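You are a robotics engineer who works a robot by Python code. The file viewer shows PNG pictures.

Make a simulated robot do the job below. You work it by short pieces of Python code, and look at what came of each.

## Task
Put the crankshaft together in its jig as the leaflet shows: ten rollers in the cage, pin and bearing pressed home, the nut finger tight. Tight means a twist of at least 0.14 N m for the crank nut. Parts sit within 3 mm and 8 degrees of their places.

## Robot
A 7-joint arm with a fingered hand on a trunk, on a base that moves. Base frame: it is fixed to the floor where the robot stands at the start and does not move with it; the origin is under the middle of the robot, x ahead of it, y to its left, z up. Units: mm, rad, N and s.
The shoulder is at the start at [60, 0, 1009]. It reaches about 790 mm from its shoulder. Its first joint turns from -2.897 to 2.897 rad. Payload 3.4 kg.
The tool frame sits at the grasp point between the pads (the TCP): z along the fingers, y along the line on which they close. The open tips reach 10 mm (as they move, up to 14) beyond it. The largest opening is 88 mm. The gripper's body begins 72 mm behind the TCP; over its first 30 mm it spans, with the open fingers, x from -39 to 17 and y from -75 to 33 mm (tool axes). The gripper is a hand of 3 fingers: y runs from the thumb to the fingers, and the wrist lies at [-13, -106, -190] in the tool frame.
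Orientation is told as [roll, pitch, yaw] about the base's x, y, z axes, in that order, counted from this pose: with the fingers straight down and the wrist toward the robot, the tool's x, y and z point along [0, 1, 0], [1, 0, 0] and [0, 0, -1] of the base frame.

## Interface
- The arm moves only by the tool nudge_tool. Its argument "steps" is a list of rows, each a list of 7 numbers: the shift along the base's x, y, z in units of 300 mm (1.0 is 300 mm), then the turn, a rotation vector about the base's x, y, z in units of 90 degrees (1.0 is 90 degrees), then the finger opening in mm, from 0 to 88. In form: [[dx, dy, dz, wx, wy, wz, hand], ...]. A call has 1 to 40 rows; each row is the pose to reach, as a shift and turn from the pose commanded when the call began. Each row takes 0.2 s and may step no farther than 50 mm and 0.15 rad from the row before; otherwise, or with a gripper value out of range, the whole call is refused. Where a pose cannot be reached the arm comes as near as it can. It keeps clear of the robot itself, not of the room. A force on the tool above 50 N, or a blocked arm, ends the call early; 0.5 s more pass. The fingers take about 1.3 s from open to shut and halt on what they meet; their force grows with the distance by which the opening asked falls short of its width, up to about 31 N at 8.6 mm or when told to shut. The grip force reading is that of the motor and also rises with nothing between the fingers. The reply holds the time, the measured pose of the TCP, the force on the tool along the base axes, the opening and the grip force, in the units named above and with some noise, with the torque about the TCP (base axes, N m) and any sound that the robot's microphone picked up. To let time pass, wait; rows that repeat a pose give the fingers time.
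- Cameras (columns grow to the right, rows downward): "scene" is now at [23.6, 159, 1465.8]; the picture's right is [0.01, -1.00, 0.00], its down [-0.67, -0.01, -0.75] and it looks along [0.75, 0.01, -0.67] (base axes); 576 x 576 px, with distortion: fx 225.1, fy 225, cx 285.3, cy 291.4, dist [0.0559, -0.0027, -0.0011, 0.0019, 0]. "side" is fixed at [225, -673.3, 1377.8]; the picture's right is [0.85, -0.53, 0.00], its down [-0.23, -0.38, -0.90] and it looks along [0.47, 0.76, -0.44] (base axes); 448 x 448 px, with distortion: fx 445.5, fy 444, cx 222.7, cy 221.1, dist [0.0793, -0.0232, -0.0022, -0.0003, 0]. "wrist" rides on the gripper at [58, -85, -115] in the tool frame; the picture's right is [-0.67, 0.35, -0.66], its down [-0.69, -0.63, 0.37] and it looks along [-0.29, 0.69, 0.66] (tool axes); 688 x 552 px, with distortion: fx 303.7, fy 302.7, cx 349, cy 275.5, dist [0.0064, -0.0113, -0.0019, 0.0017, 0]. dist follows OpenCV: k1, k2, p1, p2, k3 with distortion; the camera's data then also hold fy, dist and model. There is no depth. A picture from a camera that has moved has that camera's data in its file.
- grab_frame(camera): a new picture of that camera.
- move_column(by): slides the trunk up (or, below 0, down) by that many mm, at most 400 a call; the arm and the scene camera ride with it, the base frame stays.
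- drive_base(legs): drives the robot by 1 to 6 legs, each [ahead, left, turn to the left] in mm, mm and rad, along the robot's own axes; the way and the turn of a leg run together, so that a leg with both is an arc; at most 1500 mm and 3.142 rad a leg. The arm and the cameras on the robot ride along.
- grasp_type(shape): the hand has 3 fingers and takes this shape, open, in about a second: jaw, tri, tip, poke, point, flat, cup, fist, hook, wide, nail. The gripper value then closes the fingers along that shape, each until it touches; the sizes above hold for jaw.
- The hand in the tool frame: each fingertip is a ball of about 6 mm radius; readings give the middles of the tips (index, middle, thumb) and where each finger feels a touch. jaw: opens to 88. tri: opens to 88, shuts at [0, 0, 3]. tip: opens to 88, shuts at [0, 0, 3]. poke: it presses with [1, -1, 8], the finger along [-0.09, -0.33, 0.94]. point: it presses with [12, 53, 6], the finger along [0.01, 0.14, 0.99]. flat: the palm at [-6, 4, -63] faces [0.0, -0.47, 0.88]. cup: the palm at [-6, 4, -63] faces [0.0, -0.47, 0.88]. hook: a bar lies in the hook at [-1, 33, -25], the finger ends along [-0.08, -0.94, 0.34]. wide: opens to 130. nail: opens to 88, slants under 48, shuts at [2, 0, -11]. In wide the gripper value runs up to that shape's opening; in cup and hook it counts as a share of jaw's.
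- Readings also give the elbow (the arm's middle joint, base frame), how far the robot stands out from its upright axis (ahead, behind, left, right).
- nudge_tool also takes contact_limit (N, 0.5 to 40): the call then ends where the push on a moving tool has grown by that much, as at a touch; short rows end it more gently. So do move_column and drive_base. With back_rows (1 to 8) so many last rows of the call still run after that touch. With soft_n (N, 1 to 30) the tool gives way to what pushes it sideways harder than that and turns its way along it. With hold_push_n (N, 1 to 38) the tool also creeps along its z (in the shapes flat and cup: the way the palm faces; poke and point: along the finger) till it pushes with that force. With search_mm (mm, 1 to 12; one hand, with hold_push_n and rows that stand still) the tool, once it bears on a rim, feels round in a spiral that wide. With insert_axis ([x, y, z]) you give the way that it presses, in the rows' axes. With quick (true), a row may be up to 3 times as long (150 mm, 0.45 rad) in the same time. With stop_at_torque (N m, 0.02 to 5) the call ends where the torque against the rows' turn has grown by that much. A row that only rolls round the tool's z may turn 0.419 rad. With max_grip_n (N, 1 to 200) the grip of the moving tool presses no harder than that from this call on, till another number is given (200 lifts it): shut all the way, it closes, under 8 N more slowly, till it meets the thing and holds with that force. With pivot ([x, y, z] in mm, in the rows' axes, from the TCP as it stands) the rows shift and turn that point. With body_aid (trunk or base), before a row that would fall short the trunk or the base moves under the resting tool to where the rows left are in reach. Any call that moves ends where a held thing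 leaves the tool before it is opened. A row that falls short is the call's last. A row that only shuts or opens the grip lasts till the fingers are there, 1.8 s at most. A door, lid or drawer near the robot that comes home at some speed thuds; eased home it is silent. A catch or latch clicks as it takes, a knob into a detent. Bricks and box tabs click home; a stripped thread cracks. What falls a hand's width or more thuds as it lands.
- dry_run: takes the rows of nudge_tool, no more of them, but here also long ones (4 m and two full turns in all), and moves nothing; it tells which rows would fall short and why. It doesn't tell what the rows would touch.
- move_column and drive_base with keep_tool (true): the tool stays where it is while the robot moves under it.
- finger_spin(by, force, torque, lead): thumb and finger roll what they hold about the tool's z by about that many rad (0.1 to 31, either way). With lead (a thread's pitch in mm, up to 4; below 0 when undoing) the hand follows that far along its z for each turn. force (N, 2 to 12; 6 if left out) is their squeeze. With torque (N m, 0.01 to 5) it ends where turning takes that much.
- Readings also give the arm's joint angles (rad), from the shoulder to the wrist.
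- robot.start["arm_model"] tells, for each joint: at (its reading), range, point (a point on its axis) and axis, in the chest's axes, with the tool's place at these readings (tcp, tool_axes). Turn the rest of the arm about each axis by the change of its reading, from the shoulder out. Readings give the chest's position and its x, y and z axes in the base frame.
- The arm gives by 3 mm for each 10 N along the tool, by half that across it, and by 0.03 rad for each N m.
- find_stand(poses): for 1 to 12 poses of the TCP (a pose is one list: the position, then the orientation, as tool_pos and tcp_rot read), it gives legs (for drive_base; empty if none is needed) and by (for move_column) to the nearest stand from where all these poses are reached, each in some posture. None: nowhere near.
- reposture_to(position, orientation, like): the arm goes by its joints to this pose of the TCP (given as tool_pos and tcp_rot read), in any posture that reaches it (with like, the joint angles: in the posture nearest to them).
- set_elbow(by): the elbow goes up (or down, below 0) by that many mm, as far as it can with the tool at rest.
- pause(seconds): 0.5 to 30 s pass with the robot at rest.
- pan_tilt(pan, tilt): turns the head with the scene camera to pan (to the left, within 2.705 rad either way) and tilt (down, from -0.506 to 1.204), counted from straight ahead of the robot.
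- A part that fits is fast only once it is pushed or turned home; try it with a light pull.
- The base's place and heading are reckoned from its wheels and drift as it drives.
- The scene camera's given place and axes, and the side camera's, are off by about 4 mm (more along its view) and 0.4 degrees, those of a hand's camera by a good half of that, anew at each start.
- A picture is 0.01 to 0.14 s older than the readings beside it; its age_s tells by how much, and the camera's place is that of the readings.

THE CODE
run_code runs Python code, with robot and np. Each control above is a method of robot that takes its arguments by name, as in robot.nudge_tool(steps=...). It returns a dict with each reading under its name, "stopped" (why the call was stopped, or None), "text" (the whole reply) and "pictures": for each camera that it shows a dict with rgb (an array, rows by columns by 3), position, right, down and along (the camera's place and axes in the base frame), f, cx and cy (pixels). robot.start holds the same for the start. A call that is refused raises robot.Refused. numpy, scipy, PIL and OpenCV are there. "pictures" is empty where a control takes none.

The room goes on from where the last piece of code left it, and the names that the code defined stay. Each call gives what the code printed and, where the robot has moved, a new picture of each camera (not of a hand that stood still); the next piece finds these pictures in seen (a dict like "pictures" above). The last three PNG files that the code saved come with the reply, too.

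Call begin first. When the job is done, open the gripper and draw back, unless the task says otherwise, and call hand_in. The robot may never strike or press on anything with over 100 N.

Request:
begin()

```text
The code runs in /workdir/runs/start0.
clock: 0.0
tool_pos: [302.0, -250.2, 1021.9]
tcp_rot: [0.0, -0.001, 0.001]
ft_force: [-0.6, -0.1, -0.8]
ft_torque: [0.03, 0.03, 0.02]
finger_gap: 87.4
grip_force: 0.1
shape: jaw
fingertips: [[5.9, 49.7, 2.0], [-9.1, 49.8, 3.0], [0.4, -50.4, 0.7]]
joint angles: [0.461, -0.202, -0.564, 2.042, 0.532, 0.984, -1.269]
elbow: [31.9, -5.5, 1273.5]
trunk travel left (down, up): [-482.0, 108.0]
robot x, y, heading: [-0.3, -0.3, 0.001]
stands out: [366.0, 245.0, 237.0, 310.0]
chest position: [-1.7, -0.3, 1008.1]
chest axes: [[1.0, 0.0, 0.0008], [0.0, 1.0, -0.0002], [-0.0008, 0.0002, 1.0]]
head pan, tilt: [0.009, 0.73]
at 0 s; pictures: scene, wrist, side
```

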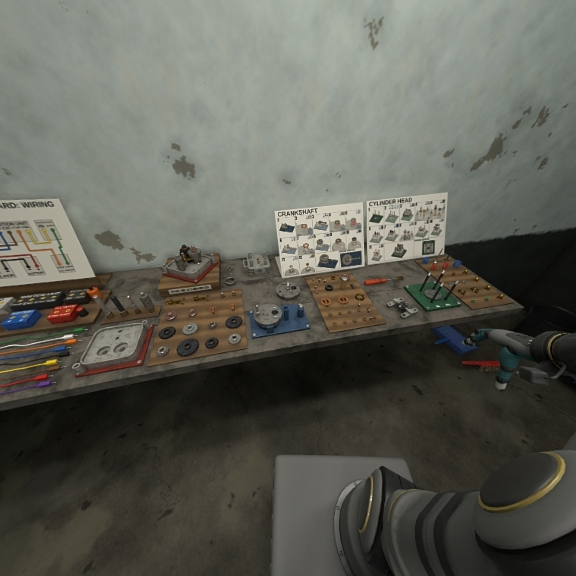

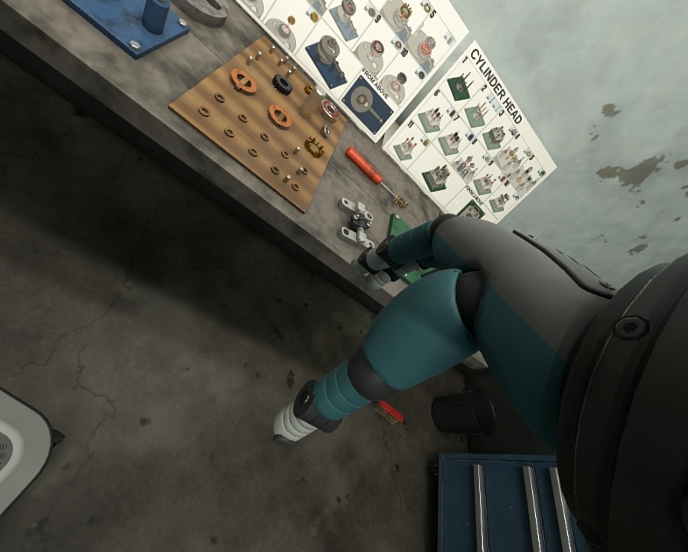

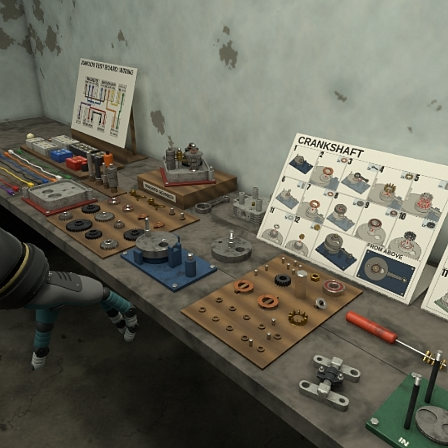

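```python
import numpy as np, cv2, os
from PIL import Image
print(os.getcwd())
print(robot.start.keys())
for k,v in robot.start.items():
    if k not in('pictures','text'): print(k,v)
for c,p in robot.start['pictures'].items():
    print(c,{k:v for k,v in p.items() if k!='rgb'})
def save(img,name,box=None,s=1):
    im=Image.fromarray(img) if isinstance(img,np.ndarray) else img
    if box: im=im.crop(box)
    im=im.resize((int(im.width*s),int(im.height*s)),Image.LANCZOS)
    im.save(name)
P=robot.start['pictures']
save(P['side']['rgb'],'a.png',(240,120,448,320),5)
save(P['side']['rgb'],'b.png',(110,180,370,380),4)
save(P['scene']['rgb'],'c.png',(200,190,460,360),4)
```

```text
/workdir/runs/start0
dict_keys(['stopped', 'text', 'clock', 'tool_pos', 'tcp_rot', 'ft_force', 'ft_torque', 'finger_gap', 'grip_force', 'shape', 'fingertips', 'joint angles', 'elbow', 'trunk travel left (down, up)', 'robot x, y, heading', 'stands out', 'chest position', 'chest axes', 'head pan, tilt', 'pictures', 'arm_model'])
stopped None
clock 0.0
tool_pos [302.0, -250.2, 1021.9]
tcp_rot [0.0, -0.001, 0.001]
ft_force [-0.6, -0.1, -0.8]
ft_torque [0.03, 0.03, 0.02]
finger_gap 87.4
grip_force 0.1
shape jaw
fingertips [[5.9, 49.7, 2.0], [-9.1, 49.8, 3.0], [0.4, -50.4, 0.7]]
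joint angles [0.461, -0.202, -0.564, 2.042, 0.532, 0.984, -1.269]
elbow [31.9, -5.5, 1273.5]
trunk travel left (down, up) [-482.0, 108.0]
robot x, y, heading [-0.3, -0.3, 0.001]
stands out [366.0, 245.0, 237.0, 310.0]
chest position [-1.7, -0.3, 1008.1]
chest axes [[1.0, 0.0, 0.0008], [0.0, 1.0, -0.0002], [-0.0008, 0.0002, 1.0]]
head pan, tilt [0.009, 0.73]
arm_model {'at': [0.46112, -0.20316, -0.56392, 2.04169, 0.53145, 0.98506, -1.26868], 'range': [[-2.86234, 2.86234], [-1.46608, 2.05949], [-2.56563, 2.56563], [0.03491, 2.56563], [-2.86234, 2.86234], [-2.00713, 2.00713], [-3.00197, 3.00197]], 'point': [[60.6, -0.2, -153.2], [60.8, -0.2, 0.3], [46.7, 6.8, 76.8], [31.2, -5.9, 261.2], [86.2, -95.4, 264.6], [198.3, -263.4, 202.7], [240.4, -263.4, 146.8]], 'axis': [[-0.0008, 0.0002, -1.0], [0.445, 0.8955, -0.0001], [-0.1799, 0.0896, 0.9796], [0.8449, 0.524, 0.1073], [0.5305, -0.7955, -0.2929], [0.7629, 0.2974, 0.574], [0.6012, 0.0002, -0.7991]], 'slides': [False, False, False, False, False, False, False], 'tcp': [304.0, -250.7, 12.9], 'tool_axes': [[0.0, 1.0, 0.0002], [1.0, 0.0, -0.0008], [-0.0008, 0.0002, -1.0]]}
scene {'position': array([  23.6,  159. , 1465.8]), 'right': array([ 8.1e-03, -1.0e+00,  2.0e-04]), 'down': array([-0.6655, -0.0056, -0.7464]), 'along': array([ 0.7464,  0.0059, -0.6655]), 'f': 225.1, 'cx': 285.3, 'cy': 291.4, 'fy': 225.0, 'dist': array([ 0.0559, -0.0027, -0.0011,  0.0019,  0.    ]), 'model': 'radial', 'age_s': 0.044}
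wrist {'position': array([ 217.1, -191.4, 1135.4]), 'right': array([ 0.3478, -0.6686,  0.6573]), 'down': array([-0.6274, -0.687 , -0.3668]), 'along': array([ 0.6967, -0.2848, -0.6585]), 'f': 303.7, 'cx': 349.0, 'cy': 275.5, 'fy': 302.7, 'dist': array([ 0.0064, -0.0113, -0.0019,  0.0017,  0.    ]), 'model': 'radial', 'age_s': 0.029}
side {'position': array([ 225. , -673.3, 1377.8]), 'right': array([ 0.851 , -0.5251,  0.    ]), 'down': array([-0.232 , -0.3759, -0.8972]), 'along': array([ 0.4711,  0.7635, -0.4417]), 'f': 445.5, 'cx': 222.7, 'cy': 221.1, 'fy': 444.0, 'dist': array([ 0.0793, -0.0232, -0.0022, -0.0003,  0.    ]), 'model': 'radial', 'age_s': 0.051}
at 0 s; pictures: a.png, b.png, c.png
```

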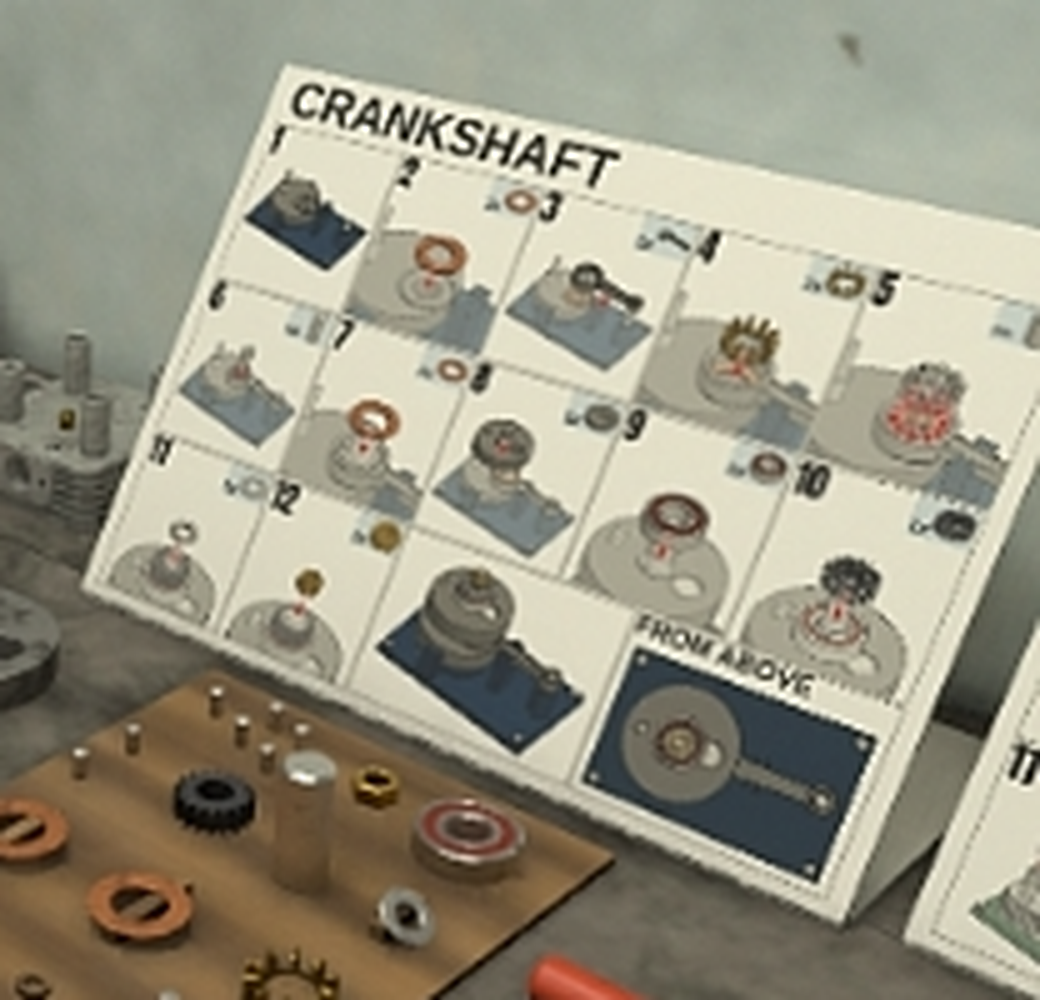

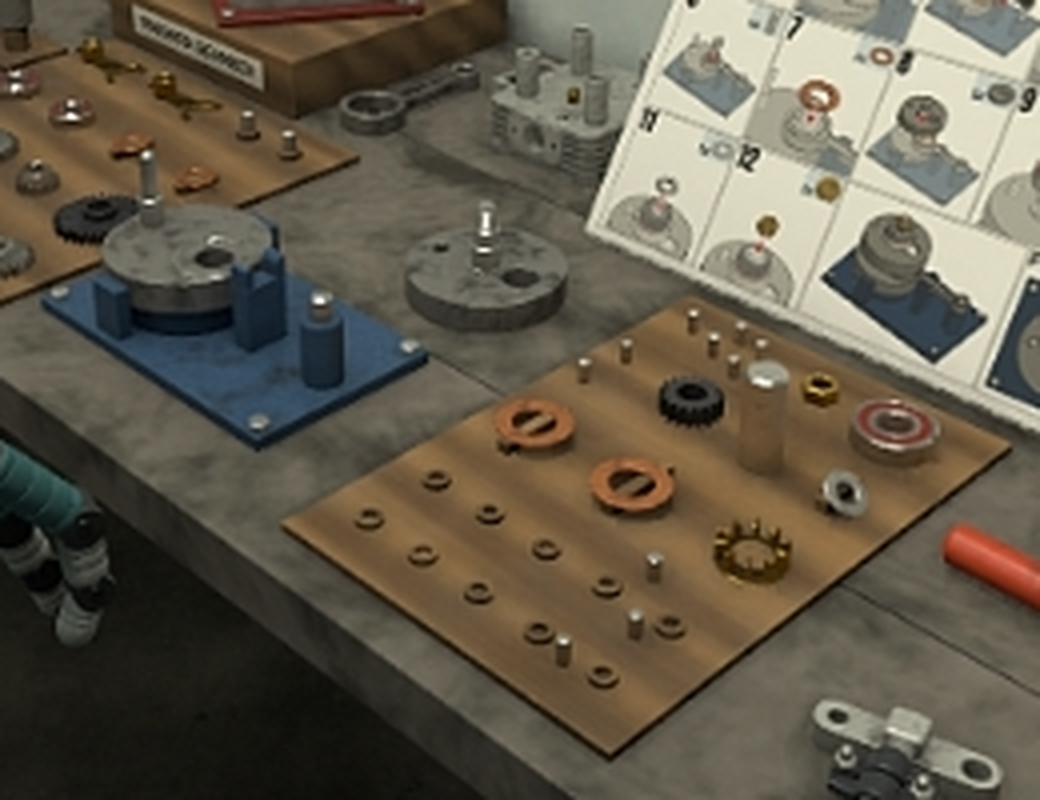

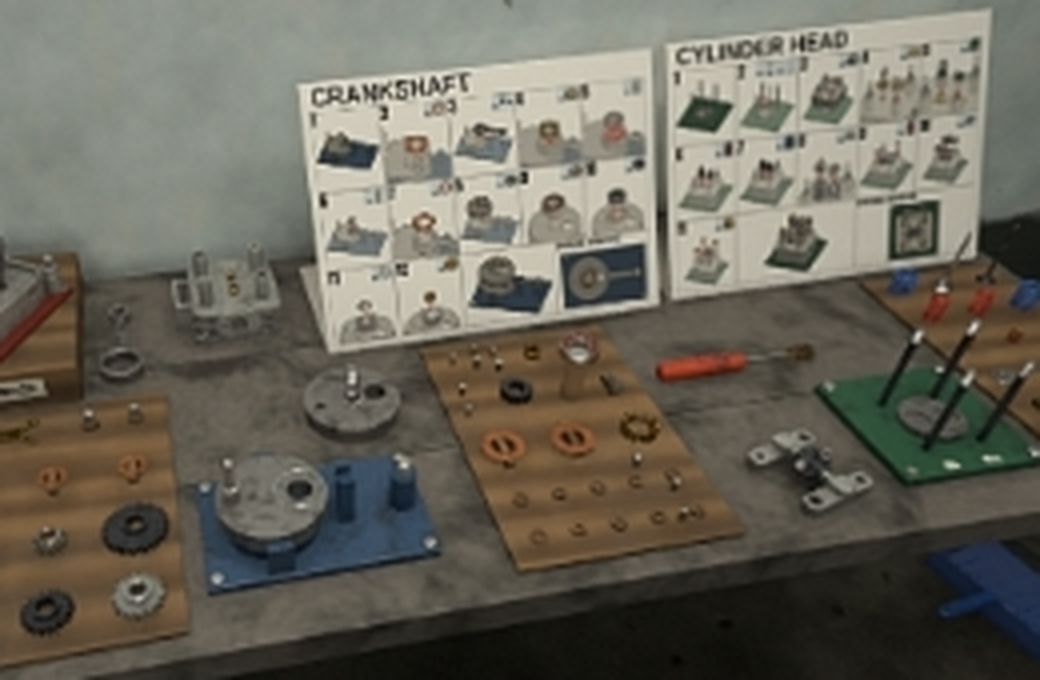

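```python
from scipy.spatial.transform import Rotation as Rot
np.set_printoptions(precision=2,suppress=True,linewidth=150)
def K(p): return np.array([[p['f'],0,p['cx']],[0,p.get('fy',p['f']),p['cy']],[0,0,1.]])
def Rc(p):
    M=np.array([p['right'],p['down'],p['along']],float)
    u,s,vt=np.linalg.svd(M); return u@vt
def ray(p,uv):
    n=cv2.undistortPointsIter(np.array([[uv]],float),K(p),np.array(p['dist'],float),None,None,(3,50,1e-9))[0,0]
    d=Rc(p).T@np.array([n[0],n[1],1.]); return np.array(p['position'],float),d/np.linalg.norm(d)
def proj(p,X):
    X=np.atleast_2d(np.array(X,float))
    Y=(X-p['position'])@Rc(p).T
    uv,_=cv2.projectPoints(Y,np.zeros(3),np.zeros(3),K(p),np.array(p['dist'],float))
    return uv[:,0,:]
def onz(p,uv,z):
    o,d=ray(p,uv); return o+d*(z-o[2])/d[2]
def tri(obs):
    A=np.zeros((3,3));b=np.zeros(3);rs=[]
    for p,uv in obs:
        o,d=ray(p,uv);M=np.eye(3)-np.outer(d,d);A+=M;b+=M@o;rs.append((o,M))
    X=np.linalg.solve(A,b)
    return X,[round(float(np.linalg.norm(M@(X-o))),2) for o,M in rs]
sb=lambda u,v:(110+u/4-.5,180+v/4-.5)
sc=lambda u,v:(200+u/4-.5,190+v/4-.5)
for n,a,b in [('tray FL',(282,524),(520,570)),('tray FR',(612,756),(745,533)),('tray BL',(690,296),(420,348)),('jig FL',(60,291),(217,579)),('jig FR',(258,423),(431,543)),('jig post',(321,298),(402,460)),('web hole',(214,258),(299,489)),('web2 top',(486,205),(352,370)),('rod big',(372,108),(121,362)),('rod small',(462,70),(119,313)),('washer',(534,423),(503,446)),('cage',(752,555),(640,428)),('pin',(768,376),(578,350)),('leaflet BL',(587,232),(331,351))]:
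    print(n,*tri([(P['side'],sb(*a)),(P['scene'],sc(*b))]))
```

```text
tray FL [539.47   2.48 808.73] [0.36, 0.36]
tray FR [ 588.78 -214.25  806.59] [0.25, 0.25]
tray BL [863.15  75.03 809.7 ] [1.76, 1.76]
jig FL [522.84 275.79 815.59] [0.78, 0.78]
jig FR [564.81  81.86 815.29] [0.18, 0.18]
jig post [620.67 108.45 866.  ] [1.49, 1.49]
web hole [597.41 204.59 852.04] [0.3, 0.3]
web2 top [760.09 155.64 864.  ] [1.24, 1.24]
rod big [827.55 420.02 815.27] [1.3, 1.3]
rod small [920.66 439.83 818.04] [0.34, 0.34]
washer [692.82  -0.38 817.04] [0.14, 0.14]
cage [ 723.55 -147.65  814.25] [0.64, 0.64]
pin [784.17 -85.34 867.09] [3.45, 3.45]
leaflet BL [858.6  179.91 808.5 ] [1.51, 1.51]
at 0 s; pictures: none, as the robot has not moved
```

```python
R0=np.array([[0,1,0],[1,0,0],[0,0,-1.]]).T
def Rof(rpy): return Rot.from_euler('xyz',rpy).as_matrix()@R0
def rpy_of(R): return Rot.from_matrix(R@R0.T).as_euler('xyz')
S=dict(last=robot.start,hand=88)
def upd(r):
    if 'tool_pos' in r: S['last']=r
    return r
def pos(): return np.array(S['last']['tool_pos'],float)
def rot(): return Rof(S['last']['tcp_rot'])
def brief(r):
    print('t=%.1f'%r['clock'],'pos',r['tool_pos'],'rot',r['tcp_rot'],'F',r['ft_force'],'T',r['ft_torque'],'gap',r['finger_gap'],'grip',r['grip_force'],'stop:',r['stopped'])
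p=P['scene']
for uv in [(0,410),(150,379),(300,350),(450,320),(520,306)]:
    X=onz(p,uv,805);print(X, X[:2]@[0.975,0.222])
for uv in [(275,455),(405,459)]:
    for z in (200,300,400): print(uv,z,onz(p,uv,z))
r=robot.grab_frame(camera='wrist');print(r.keys());print(r['text'])
print(robot.find_stand(poses=[[597,204,860,0,0,0.22],[870,430,815,0,0,0.5],[600,-190,815,0,0,0.22],[850,-100,815,0,0,0.22]])['text'])
```

```text
[286.42 915.55 805.  ] 482.5147507003029
[363.19 570.7  805.  ] 480.80975212205334
[465.17 112.5  805.  ] 478.5113512848729
[ 607.56 -454.64  805.  ] 491.442151384147
[ 685.21 -750.99  805.  ] 501.361247066431
(275, 455) 200 [313.79 209.31 200.  ]
(275, 455) 300 [290.86 205.34 300.  ]
(275, 455) 400 [267.94 201.36 400.  ]
(405, 459) 200 [ 312.9  -376.02  200.  ]
(405, 459) 300 [ 290.05 -333.75  300.  ]
(405, 459) 400 [ 267.19 -291.48  400.  ]
dict_keys(['stopped', 'text', 'taken', 'pictures'])
taken
legs: [[375.0, 150.0, 0.0]]
by: -200.0
at 0 s; pictures: scene, wrist, side
```

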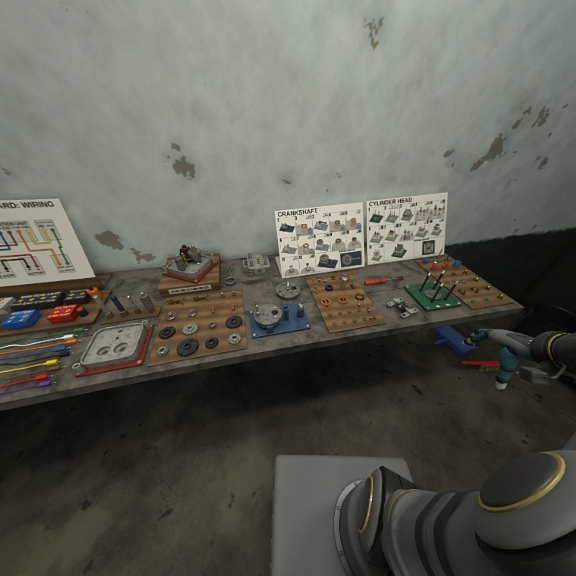

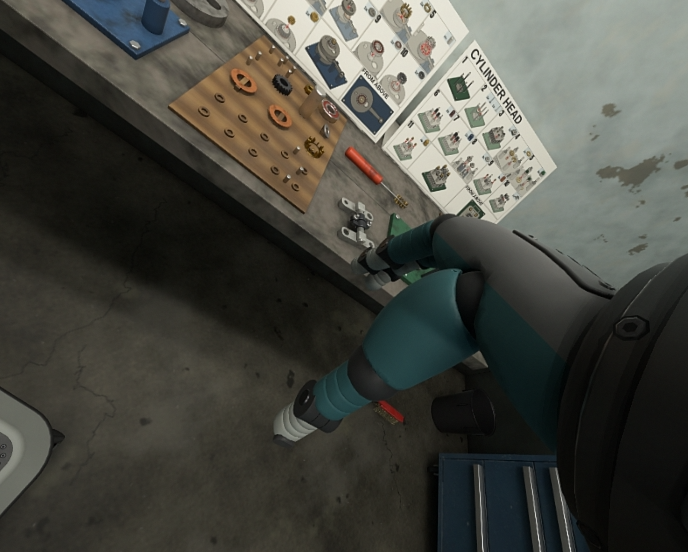

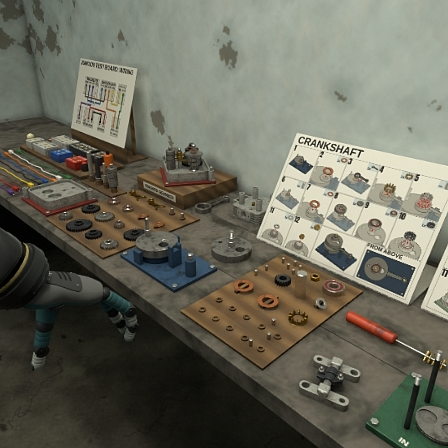

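```python
r=upd(robot.drive_base(legs=[[0,0,0.224],[200,-40,0]]));print(r['text'])
```

```text
clock: 2.5
tool_pos: [551.1, -168.5, 1022.6]
tcp_rot: [0.001, -0.002, 0.228]
ft_force: [0.1, -0.1, 0.1]
ft_torque: [-0.02, 0.0, 0.01]
finger_gap: 87.5
grip_force: 0.1
shape: jaw
fingertips: [[5.9, 49.7, 2.0], [-9.1, 49.8, 3.0], [0.4, -50.4, 0.7]]
joint angles: [0.461, -0.204, -0.564, 2.042, 0.532, 0.984, -1.269]
elbow: [230.2, 8.3, 1269.6]
trunk travel left (down, up): [-482.0, 108.0]
robot x, y, heading: [201.7, 2.9, 0.232]
stands out: [366.0, 266.0, 273.0, 310.0]
chest position: [198.7, 7.1, 1008.7]
chest axes: [[0.9739, 0.2268, 0.0013], [-0.2268, 0.9739, -0.0003], [-0.0014, 0.0, 1.0]]
head pan, tilt: [0.009, 0.73]
at 2 s; pictures: scene, wrist, side
```

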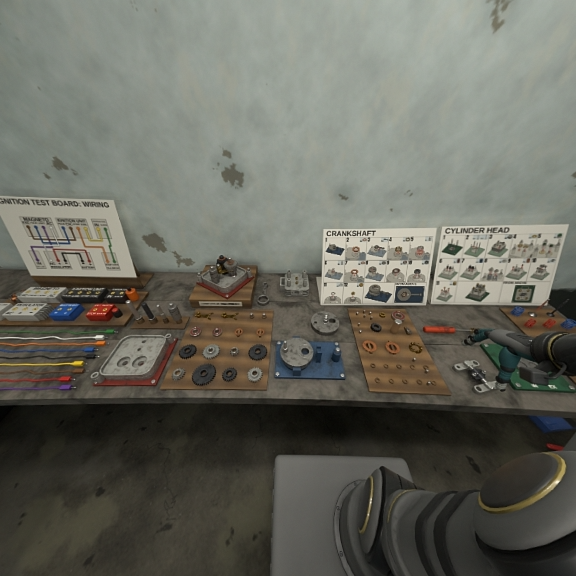

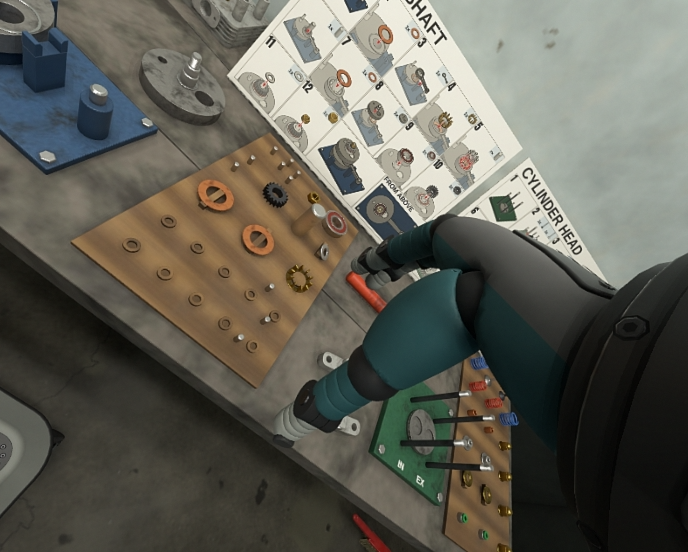

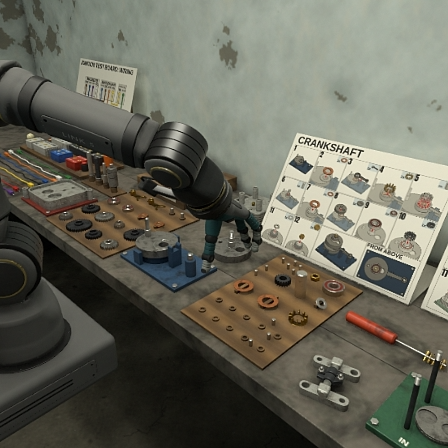

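```python
YAW=0.224
eu=np.array([np.cos(YAW),np.sin(YAW),0]);ev=np.array([-np.sin(YAW),np.cos(YAW),0]);ez=np.array([0,0,1.])
def B(u,v,z): return u*eu+v*ev+z*ez
def uvz(X): X=np.array(X,float); return np.array([X@eu,X@ev,X[2]])
def rows_to(dp,dw,hand,step=35,astep=0.12,hold=0):
    n=int(max(1,np.ceil(np.linalg.norm(dp)/step),np.ceil(np.linalg.norm(dw)/astep)))
    rows=[list(np.array(dp)*(i+1)/n/300)+list(np.array(dw)*(i+1)/n/(np.pi/2))+[hand] for i in range(n)]
    rows+= [rows[-1]]*hold
    return [[float(x) for x in r] for r in rows]
def rel(dp=(0,0,0),dw=(0,0,0),hand=None,step=35,astep=0.12,hold=0,quiet=False,**kw):
    if hand is None: hand=S['hand']
    S['hand']=hand
    r=upd(robot.nudge_tool(steps=rows_to(dp,dw,hand,step,astep,hold),**kw))
    if not quiet: brief(r)
    return r
def goto(p=None,R=None,hand=None,**kw):
    dp=np.zeros(3) if p is None else np.array(p,float)-pos()
    dw=np.zeros(3) if R is None else Rot.from_matrix(R@rot().T).as_rotvec()
    return rel(dp,dw,hand,**kw)
def Ry(yaw): return Rof([0,0,YAW+yaw])
def grab(c='wrist'):
    r=robot.grab_frame(camera=c); return r['pictures'][c]
print(tri([(seen['side'],(115,335)),(seen['scene'],(405,459))]))
r=goto(B(760,-150,970),Ry(0))
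print(r['text'])
W1=grab();save(W1['rgb'],'a.png',s=2)
```

```text
(array([384.81, -53.48, 853.55]), [2.8, 2.8])
t=5.5 pos [774.4, 21.7, 968.8] rot [0.001, -0.002, 0.228] F [0.3, -0.4, 0.3] T [0.01, -0.03, -0.01] gap 87.5 grip 0.0 stop: None
clock: 5.5
tool_pos: [774.4, 21.7, 968.8]
tcp_rot: [0.001, -0.002, 0.228]
ft_force: [0.3, -0.4, 0.3]
ft_torque: [0.01, -0.03, -0.01]
finger_gap: 87.5
grip_force: 0.0
shape: jaw
fingertips: [[5.9, 49.7, 2.0], [-9.1, 49.8, 3.0], [0.4, -50.4, 0.7]]
joint angles: [0.119, 0.339, -0.237, 1.625, 0.476, 0.611, -0.63]
elbow: [375.5, 26.6, 1245.8]
joints allow a turn about the tool's z of: [2.094, -1.396]
trunk travel left (down, up): [-482.0, 108.0]
robot x, y, heading: [201.5, 2.9, 0.232]
stands out: [627.0, 266.0, 273.0, 268.0]
chest position: [199.7, 8.5, 1009.1]
chest axes: [[0.9739, 0.2268, 0.0002], [-0.2268, 0.9739, -0.0004], [-0.0003, 0.0003, 1.0]]
head pan, tilt: [0.009, 0.73]
at 6 s; pictures: scene, wrist, side, a.png
```

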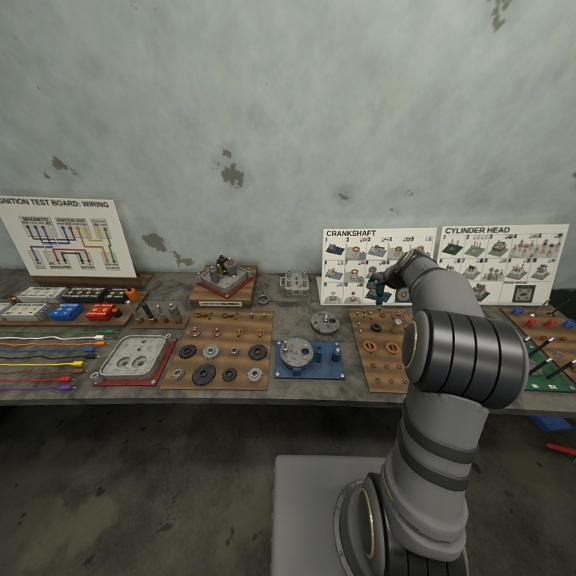

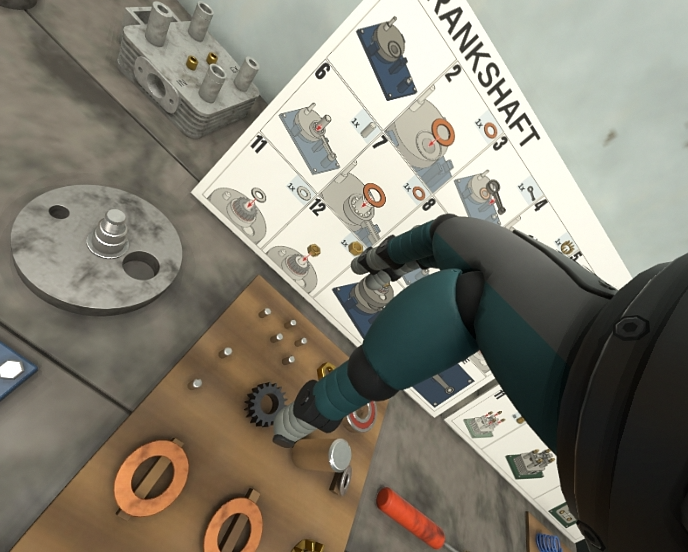

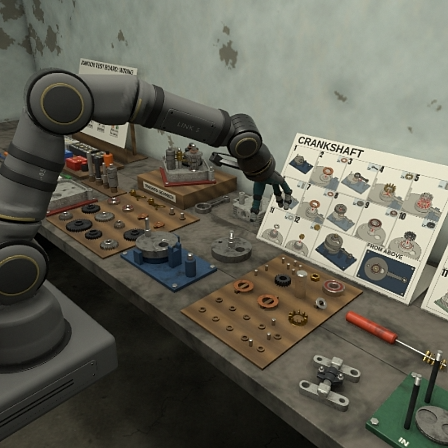

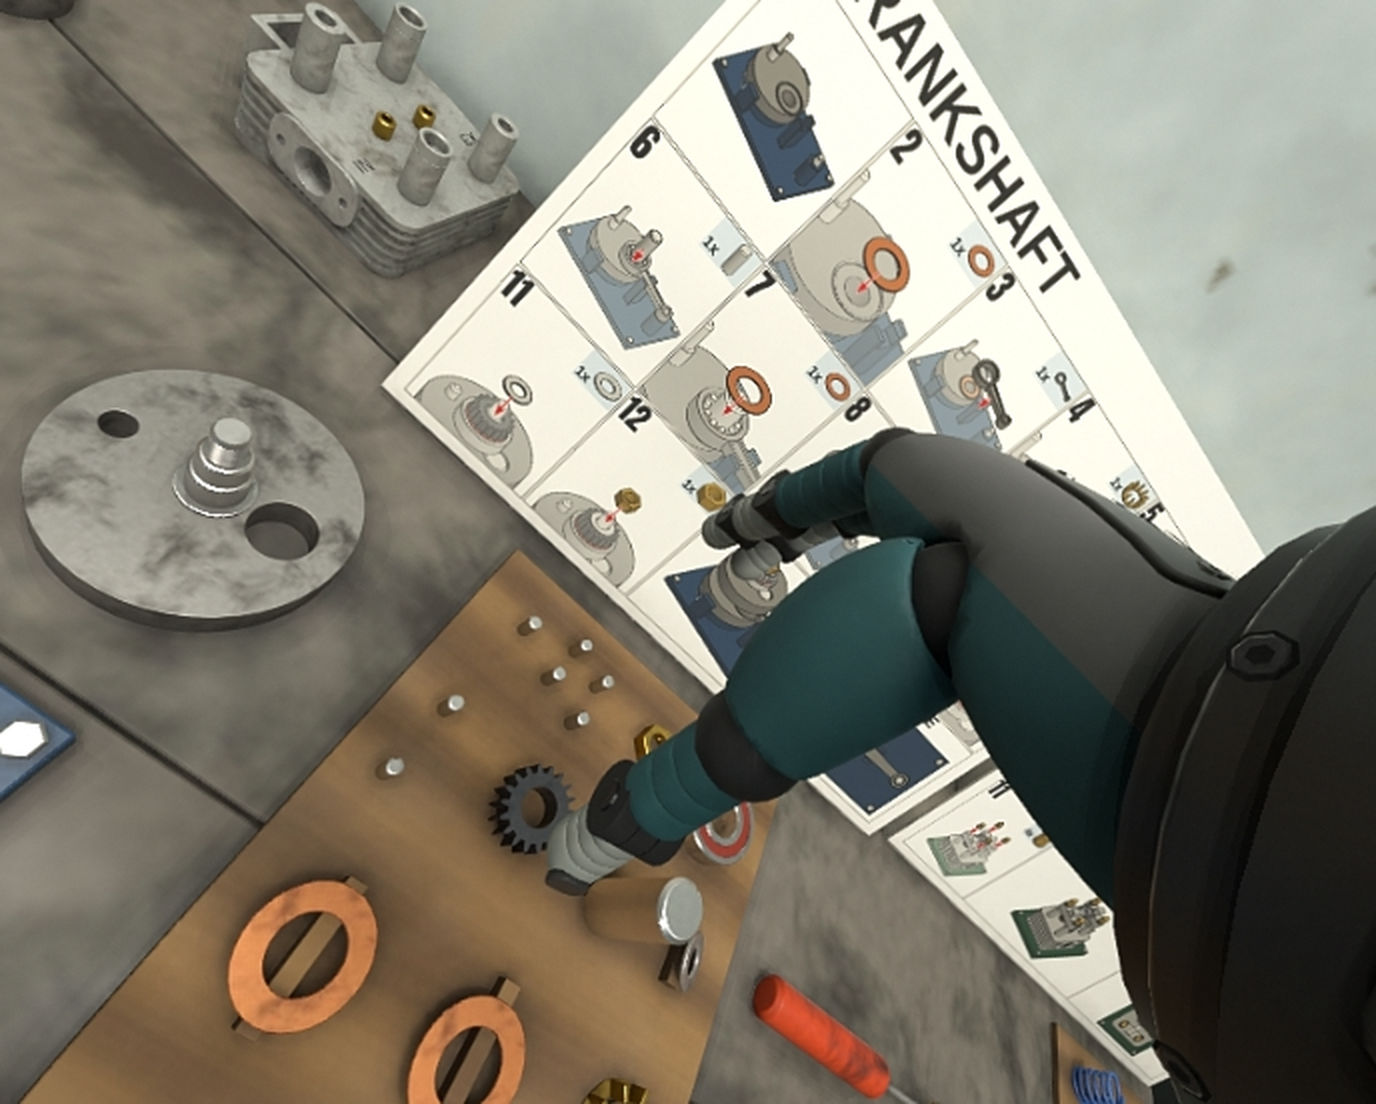

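```python
def warp_plane(p,O,ex,ey,w,h,res):
    # picture centred on O; ex to the right, ey down; res px/mm
    xs=(np.arange(int(w*res))-(int(w*res)-1)/2)/res; ys=(np.arange(int(h*res))-(int(h*res)-1)/2)/res
    X=np.array(O,float)[None,None]+xs[None,:,None]*ex+ys[:,None,None]*ey
    Y=(X-p['position'])@Rc(p).T
    z=np.maximum(Y[...,2],1e-3);x=Y[...,0]/z;y=Y[...,1]/z
    k1,k2,p1,p2,k3=p['dist'];r2=x*x+y*y;rad=1+k1*r2+k2*r2*r2
    xd=x*rad+2*p1*x*y+p2*(r2+2*x*x);yd=y*rad+p1*(r2+2*y*y)+2*p2*x*y
    u=xd*p['f']+p['cx'];v=yd*p['fy']+p['cy'];u[r2>4]=-10
    return cv2.remap(p['rgb'],u.astype(np.float32),v.astype(np.float32),cv2.INTER_CUBIC)
sa=lambda u,v:(240+u/5-.5,120+v/5-.5)
for n,a,b in [('TL',(285,65),(298,86)),('BL',(85,590),(331,351)),('BR',(845,922),(660,305))]:
    print(n,uvz(tri([(P['side'],sa(*a)),(P['scene'],sc(*b))])[0]))
goto(B(770,-240,990),Ry(0));W2=grab()
goto(B(770,-330,990),Ry(0));W3=grab()
goto(B(790,-400,990),Ry(0));W4=grab()
dn=-(0.36*eu+0.93*ez);dn/=np.linalg.norm(dn)
for n,w in zip('abc',(W2,W3,W4)):
    save(warp_plane(w,B(915,-190,915),-ev,dn,400,280,3.5),n+'.png')
```

```text
TL [1026.63  -11.51 1065.44]
BL [877.86 -15.45 808.11]
BR [ 878.47 -432.3   810.58]
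t=7.3 pos [803.9, -60.9, 989.7] rot [-0.003, 0.0, 0.22] F [0.3, 0.2, 0.3] T [-0.01, 0.05, 0.0] gap 87.5 grip 0.1 stop: None
t=8.4 pos [825.1, -150.6, 988.3] rot [0.003, 0.004, 0.223] F [-0.2, 0.0, 0.2] T [0.01, -0.01, -0.03] gap 87.5 grip 0.1 stop: None
t=9.6 pos [848.2, -193.8, 990.9] rot [0.003, 0.004, 0.223] F [-0.3, -0.6, 0.8] T [0.01, 0.0, -0.02] gap 87.5 grip 0.1 stop: None
at 10 s; pictures: scene, wrist, side, a.png, b.png, c.png
```

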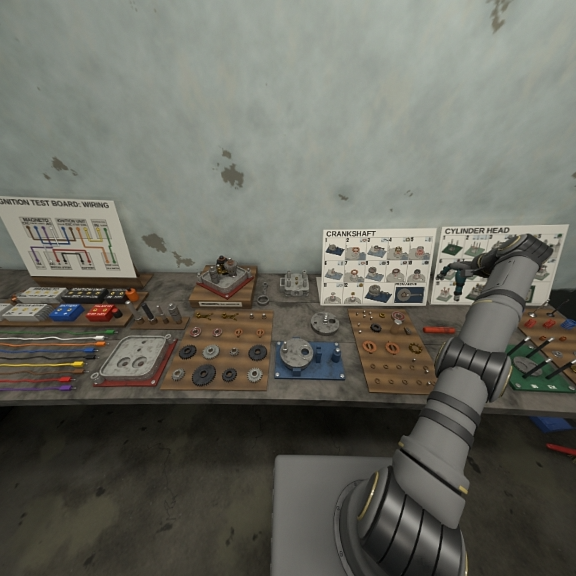

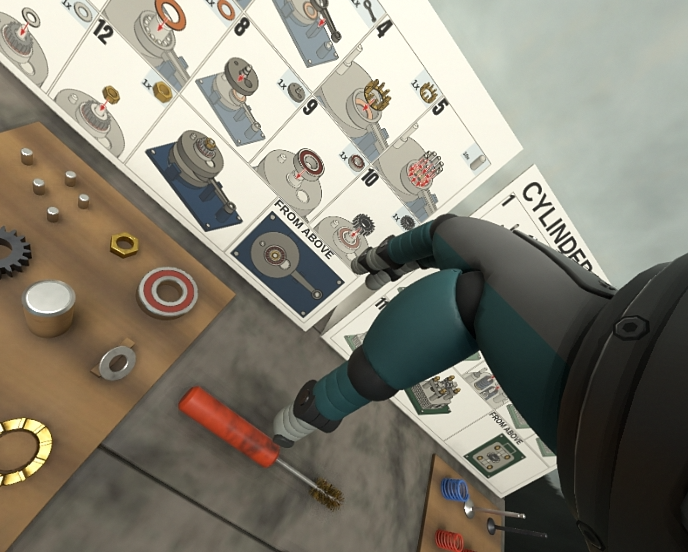

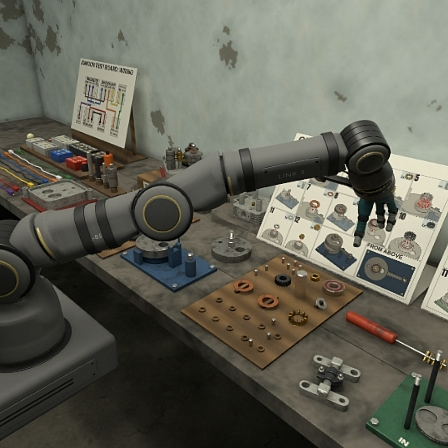

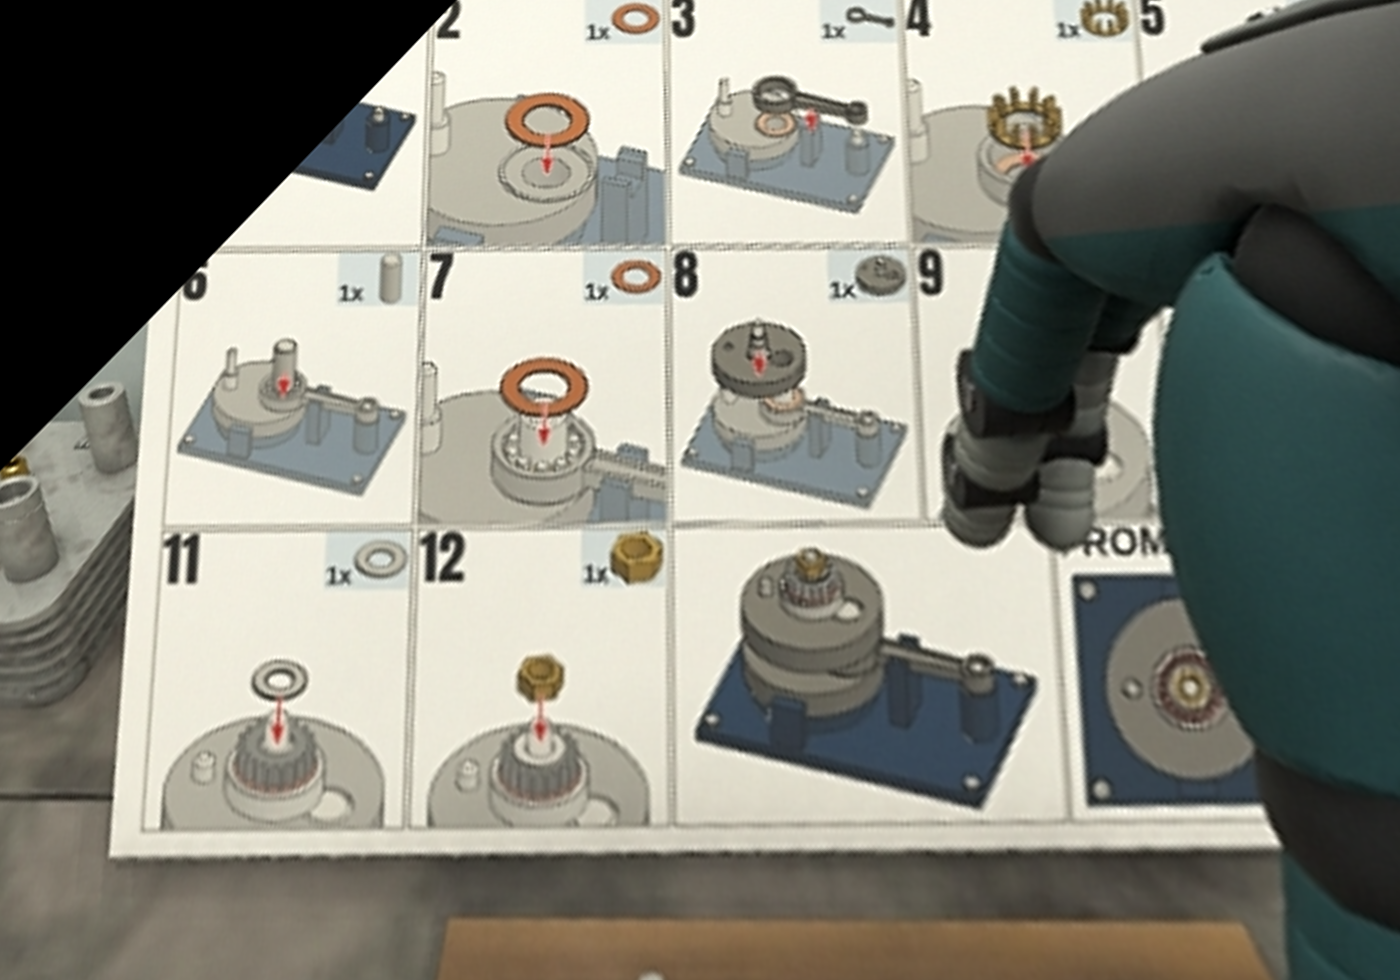

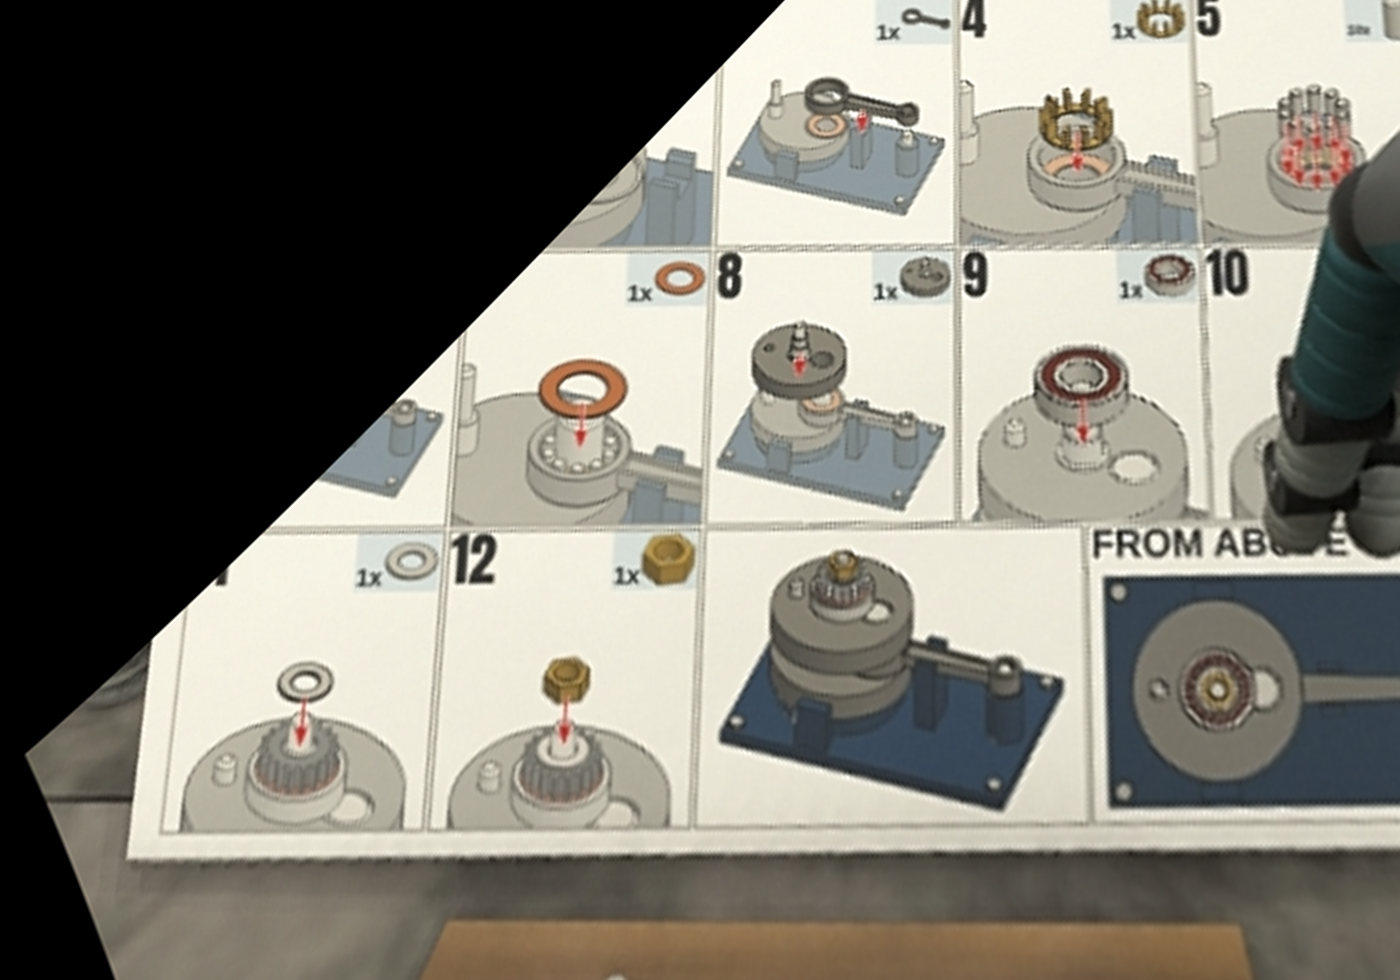

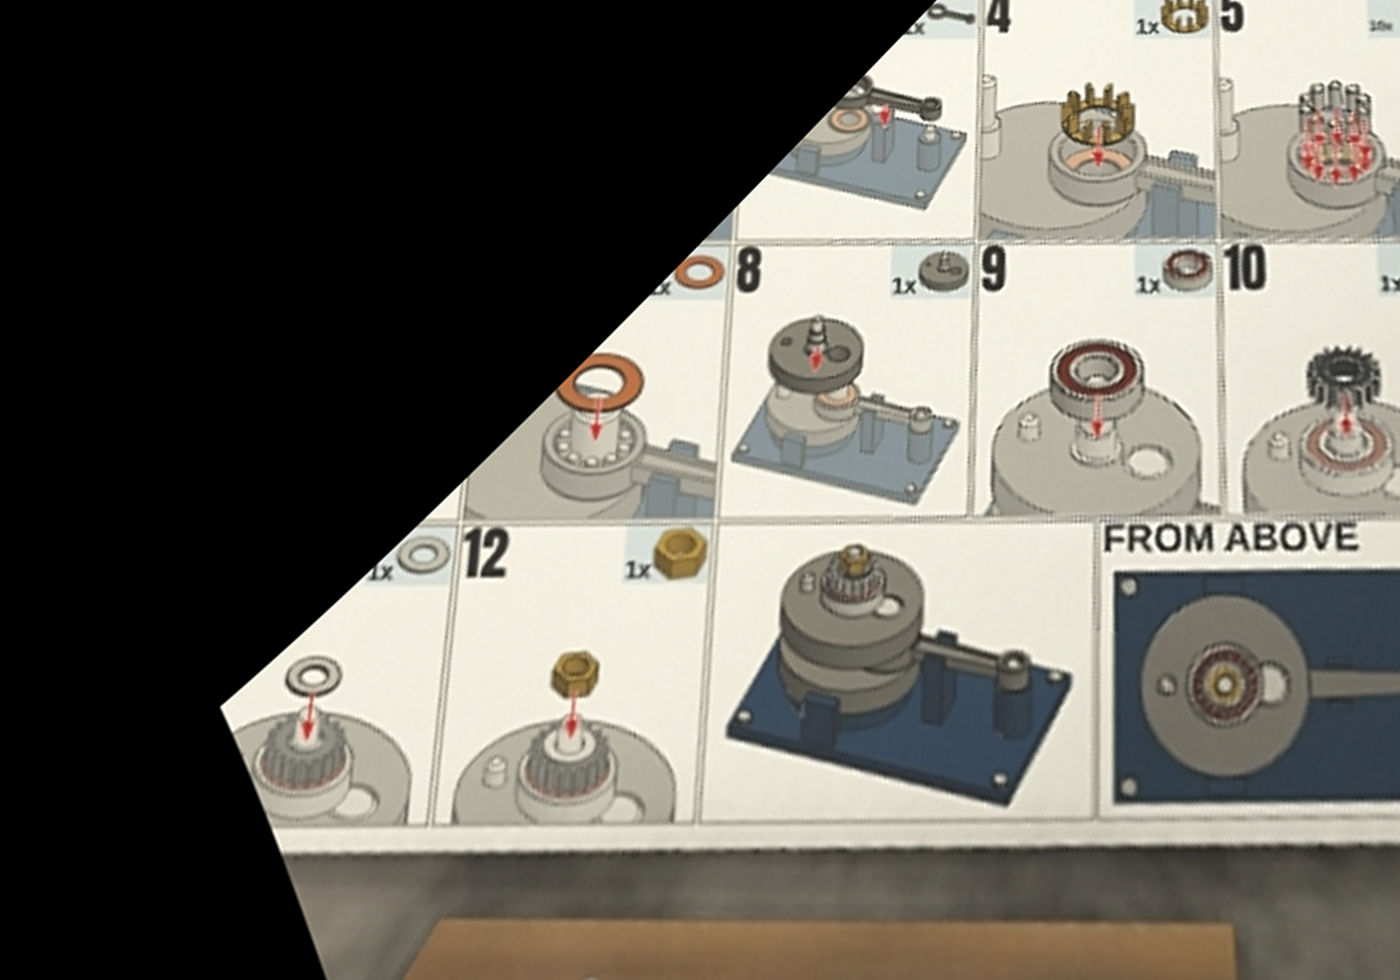

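```python
def top(p,u,v,z,w,h,res,name=None,grid=10):
    im=warp_plane(p,B(u,v,z),-ev,-eu,w,h,res).copy()
    if grid:
        H,W=im.shape[:2]
        for uu in np.arange(np.ceil((u-h/2)/grid)*grid,u+h/2,grid):
            y=int(round((H-1)/2-(uu-u)*res));cv2.line(im,(0,y),(8,y),(255,255,0),1);cv2.putText(im,'%d'%uu,(10,y+4),0,0.4,(255,255,0),1)
        for vv in np.arange(np.ceil((v-w/2)/grid)*grid,v+w/2,grid):
            x=int(round((W-1)/2-(vv-v)*res));cv2.line(im,(x,0),(x,8),(255,255,0),1);cv2.putText(im,'%d'%vv,(x-14,20),0,0.4,(255,255,0),1)
    if name: Image.fromarray(im).save(name)
    return im
V={}
goto(B(740,-280,950),Ry(0));V['t1']=grab()
goto(B(600,-300,930),Ry(0));V['t2']=grab()
goto(B(600,-40,960),Ry(0));V['j1']=grab()
save(V['t1']['rgb'],'a.png',s=2);save(V['t2']['rgb'],'b.png',s=2);save(V['j1']['rgb'],'c.png',s=2)
for i in range(4):
    brief(upd(robot.pause(seconds=0.5))); g=grab();print(g['position'],g['along'].tolist())
```

```text
t=11.2 pos [781.9, -107.7, 949.9] rot [-0.001, -0.004, 0.223] F [-0.8, 0.3, -0.6] T [0.01, 0.0, 0.01] gap 87.5 grip 0.0 stop: None
t=12.6 pos [654.6, -159.0, 928.0] rot [-0.003, -0.002, 0.229] F [-0.4, 0.5, 0.0] T [0.0, -0.02, 0.0] gap 87.5 grip 0.0 stop: None
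t=14.7 pos [590.5, 93.7, 962.0] rot [0.001, 0.0, 0.219] F [0.4, 0.3, 0.1] T [0.01, 0.0, -0.01] gap 87.5 grip 0.0 stop: None
t=15.2 pos [590.2, 94.1, 961.9] rot [0.003, 0.0, 0.22] F [0.4, 0.0, 0.2] T [0.01, 0.01, 0.02] gap 87.5 grip 0.0 stop: None
[ 493.7  133.1 1076. ] [0.7407, -0.1243, -0.6603]
t=15.7 pos [590.2, 94.0, 961.9] rot [0.003, -0.002, 0.22] F [0.0, -0.6, 0.1] T [-0.01, 0.01, -0.01] gap 87.5 grip 0.1 stop: None
[ 493.7  133.  1076. ] [0.7407, -0.1243, -0.6603]
t=16.2 pos [590.2, 94.0, 961.9] rot [0.003, 0.0, 0.22] F [0.7, -0.2, -0.1] T [0.01, 0.0, 0.02] gap 87.5 grip 0.1 stop: None
[ 493.7  132.9 1076. ] [0.7407, -0.1244, -0.6603]
t=16.7 pos [590.2, 94.0, 961.9] rot [0.003, 0.0, 0.22] F [0.6, 0.6, -1.0] T [-0.01, -0.02, 0.01] gap 87.5 grip 0.1 stop: None
[ 493.7  132.9 1076. ] [0.7407, -0.1244, -0.6603]
at 17 s; pictures: scene, wrist, side, a.png, b.png, c.png
```

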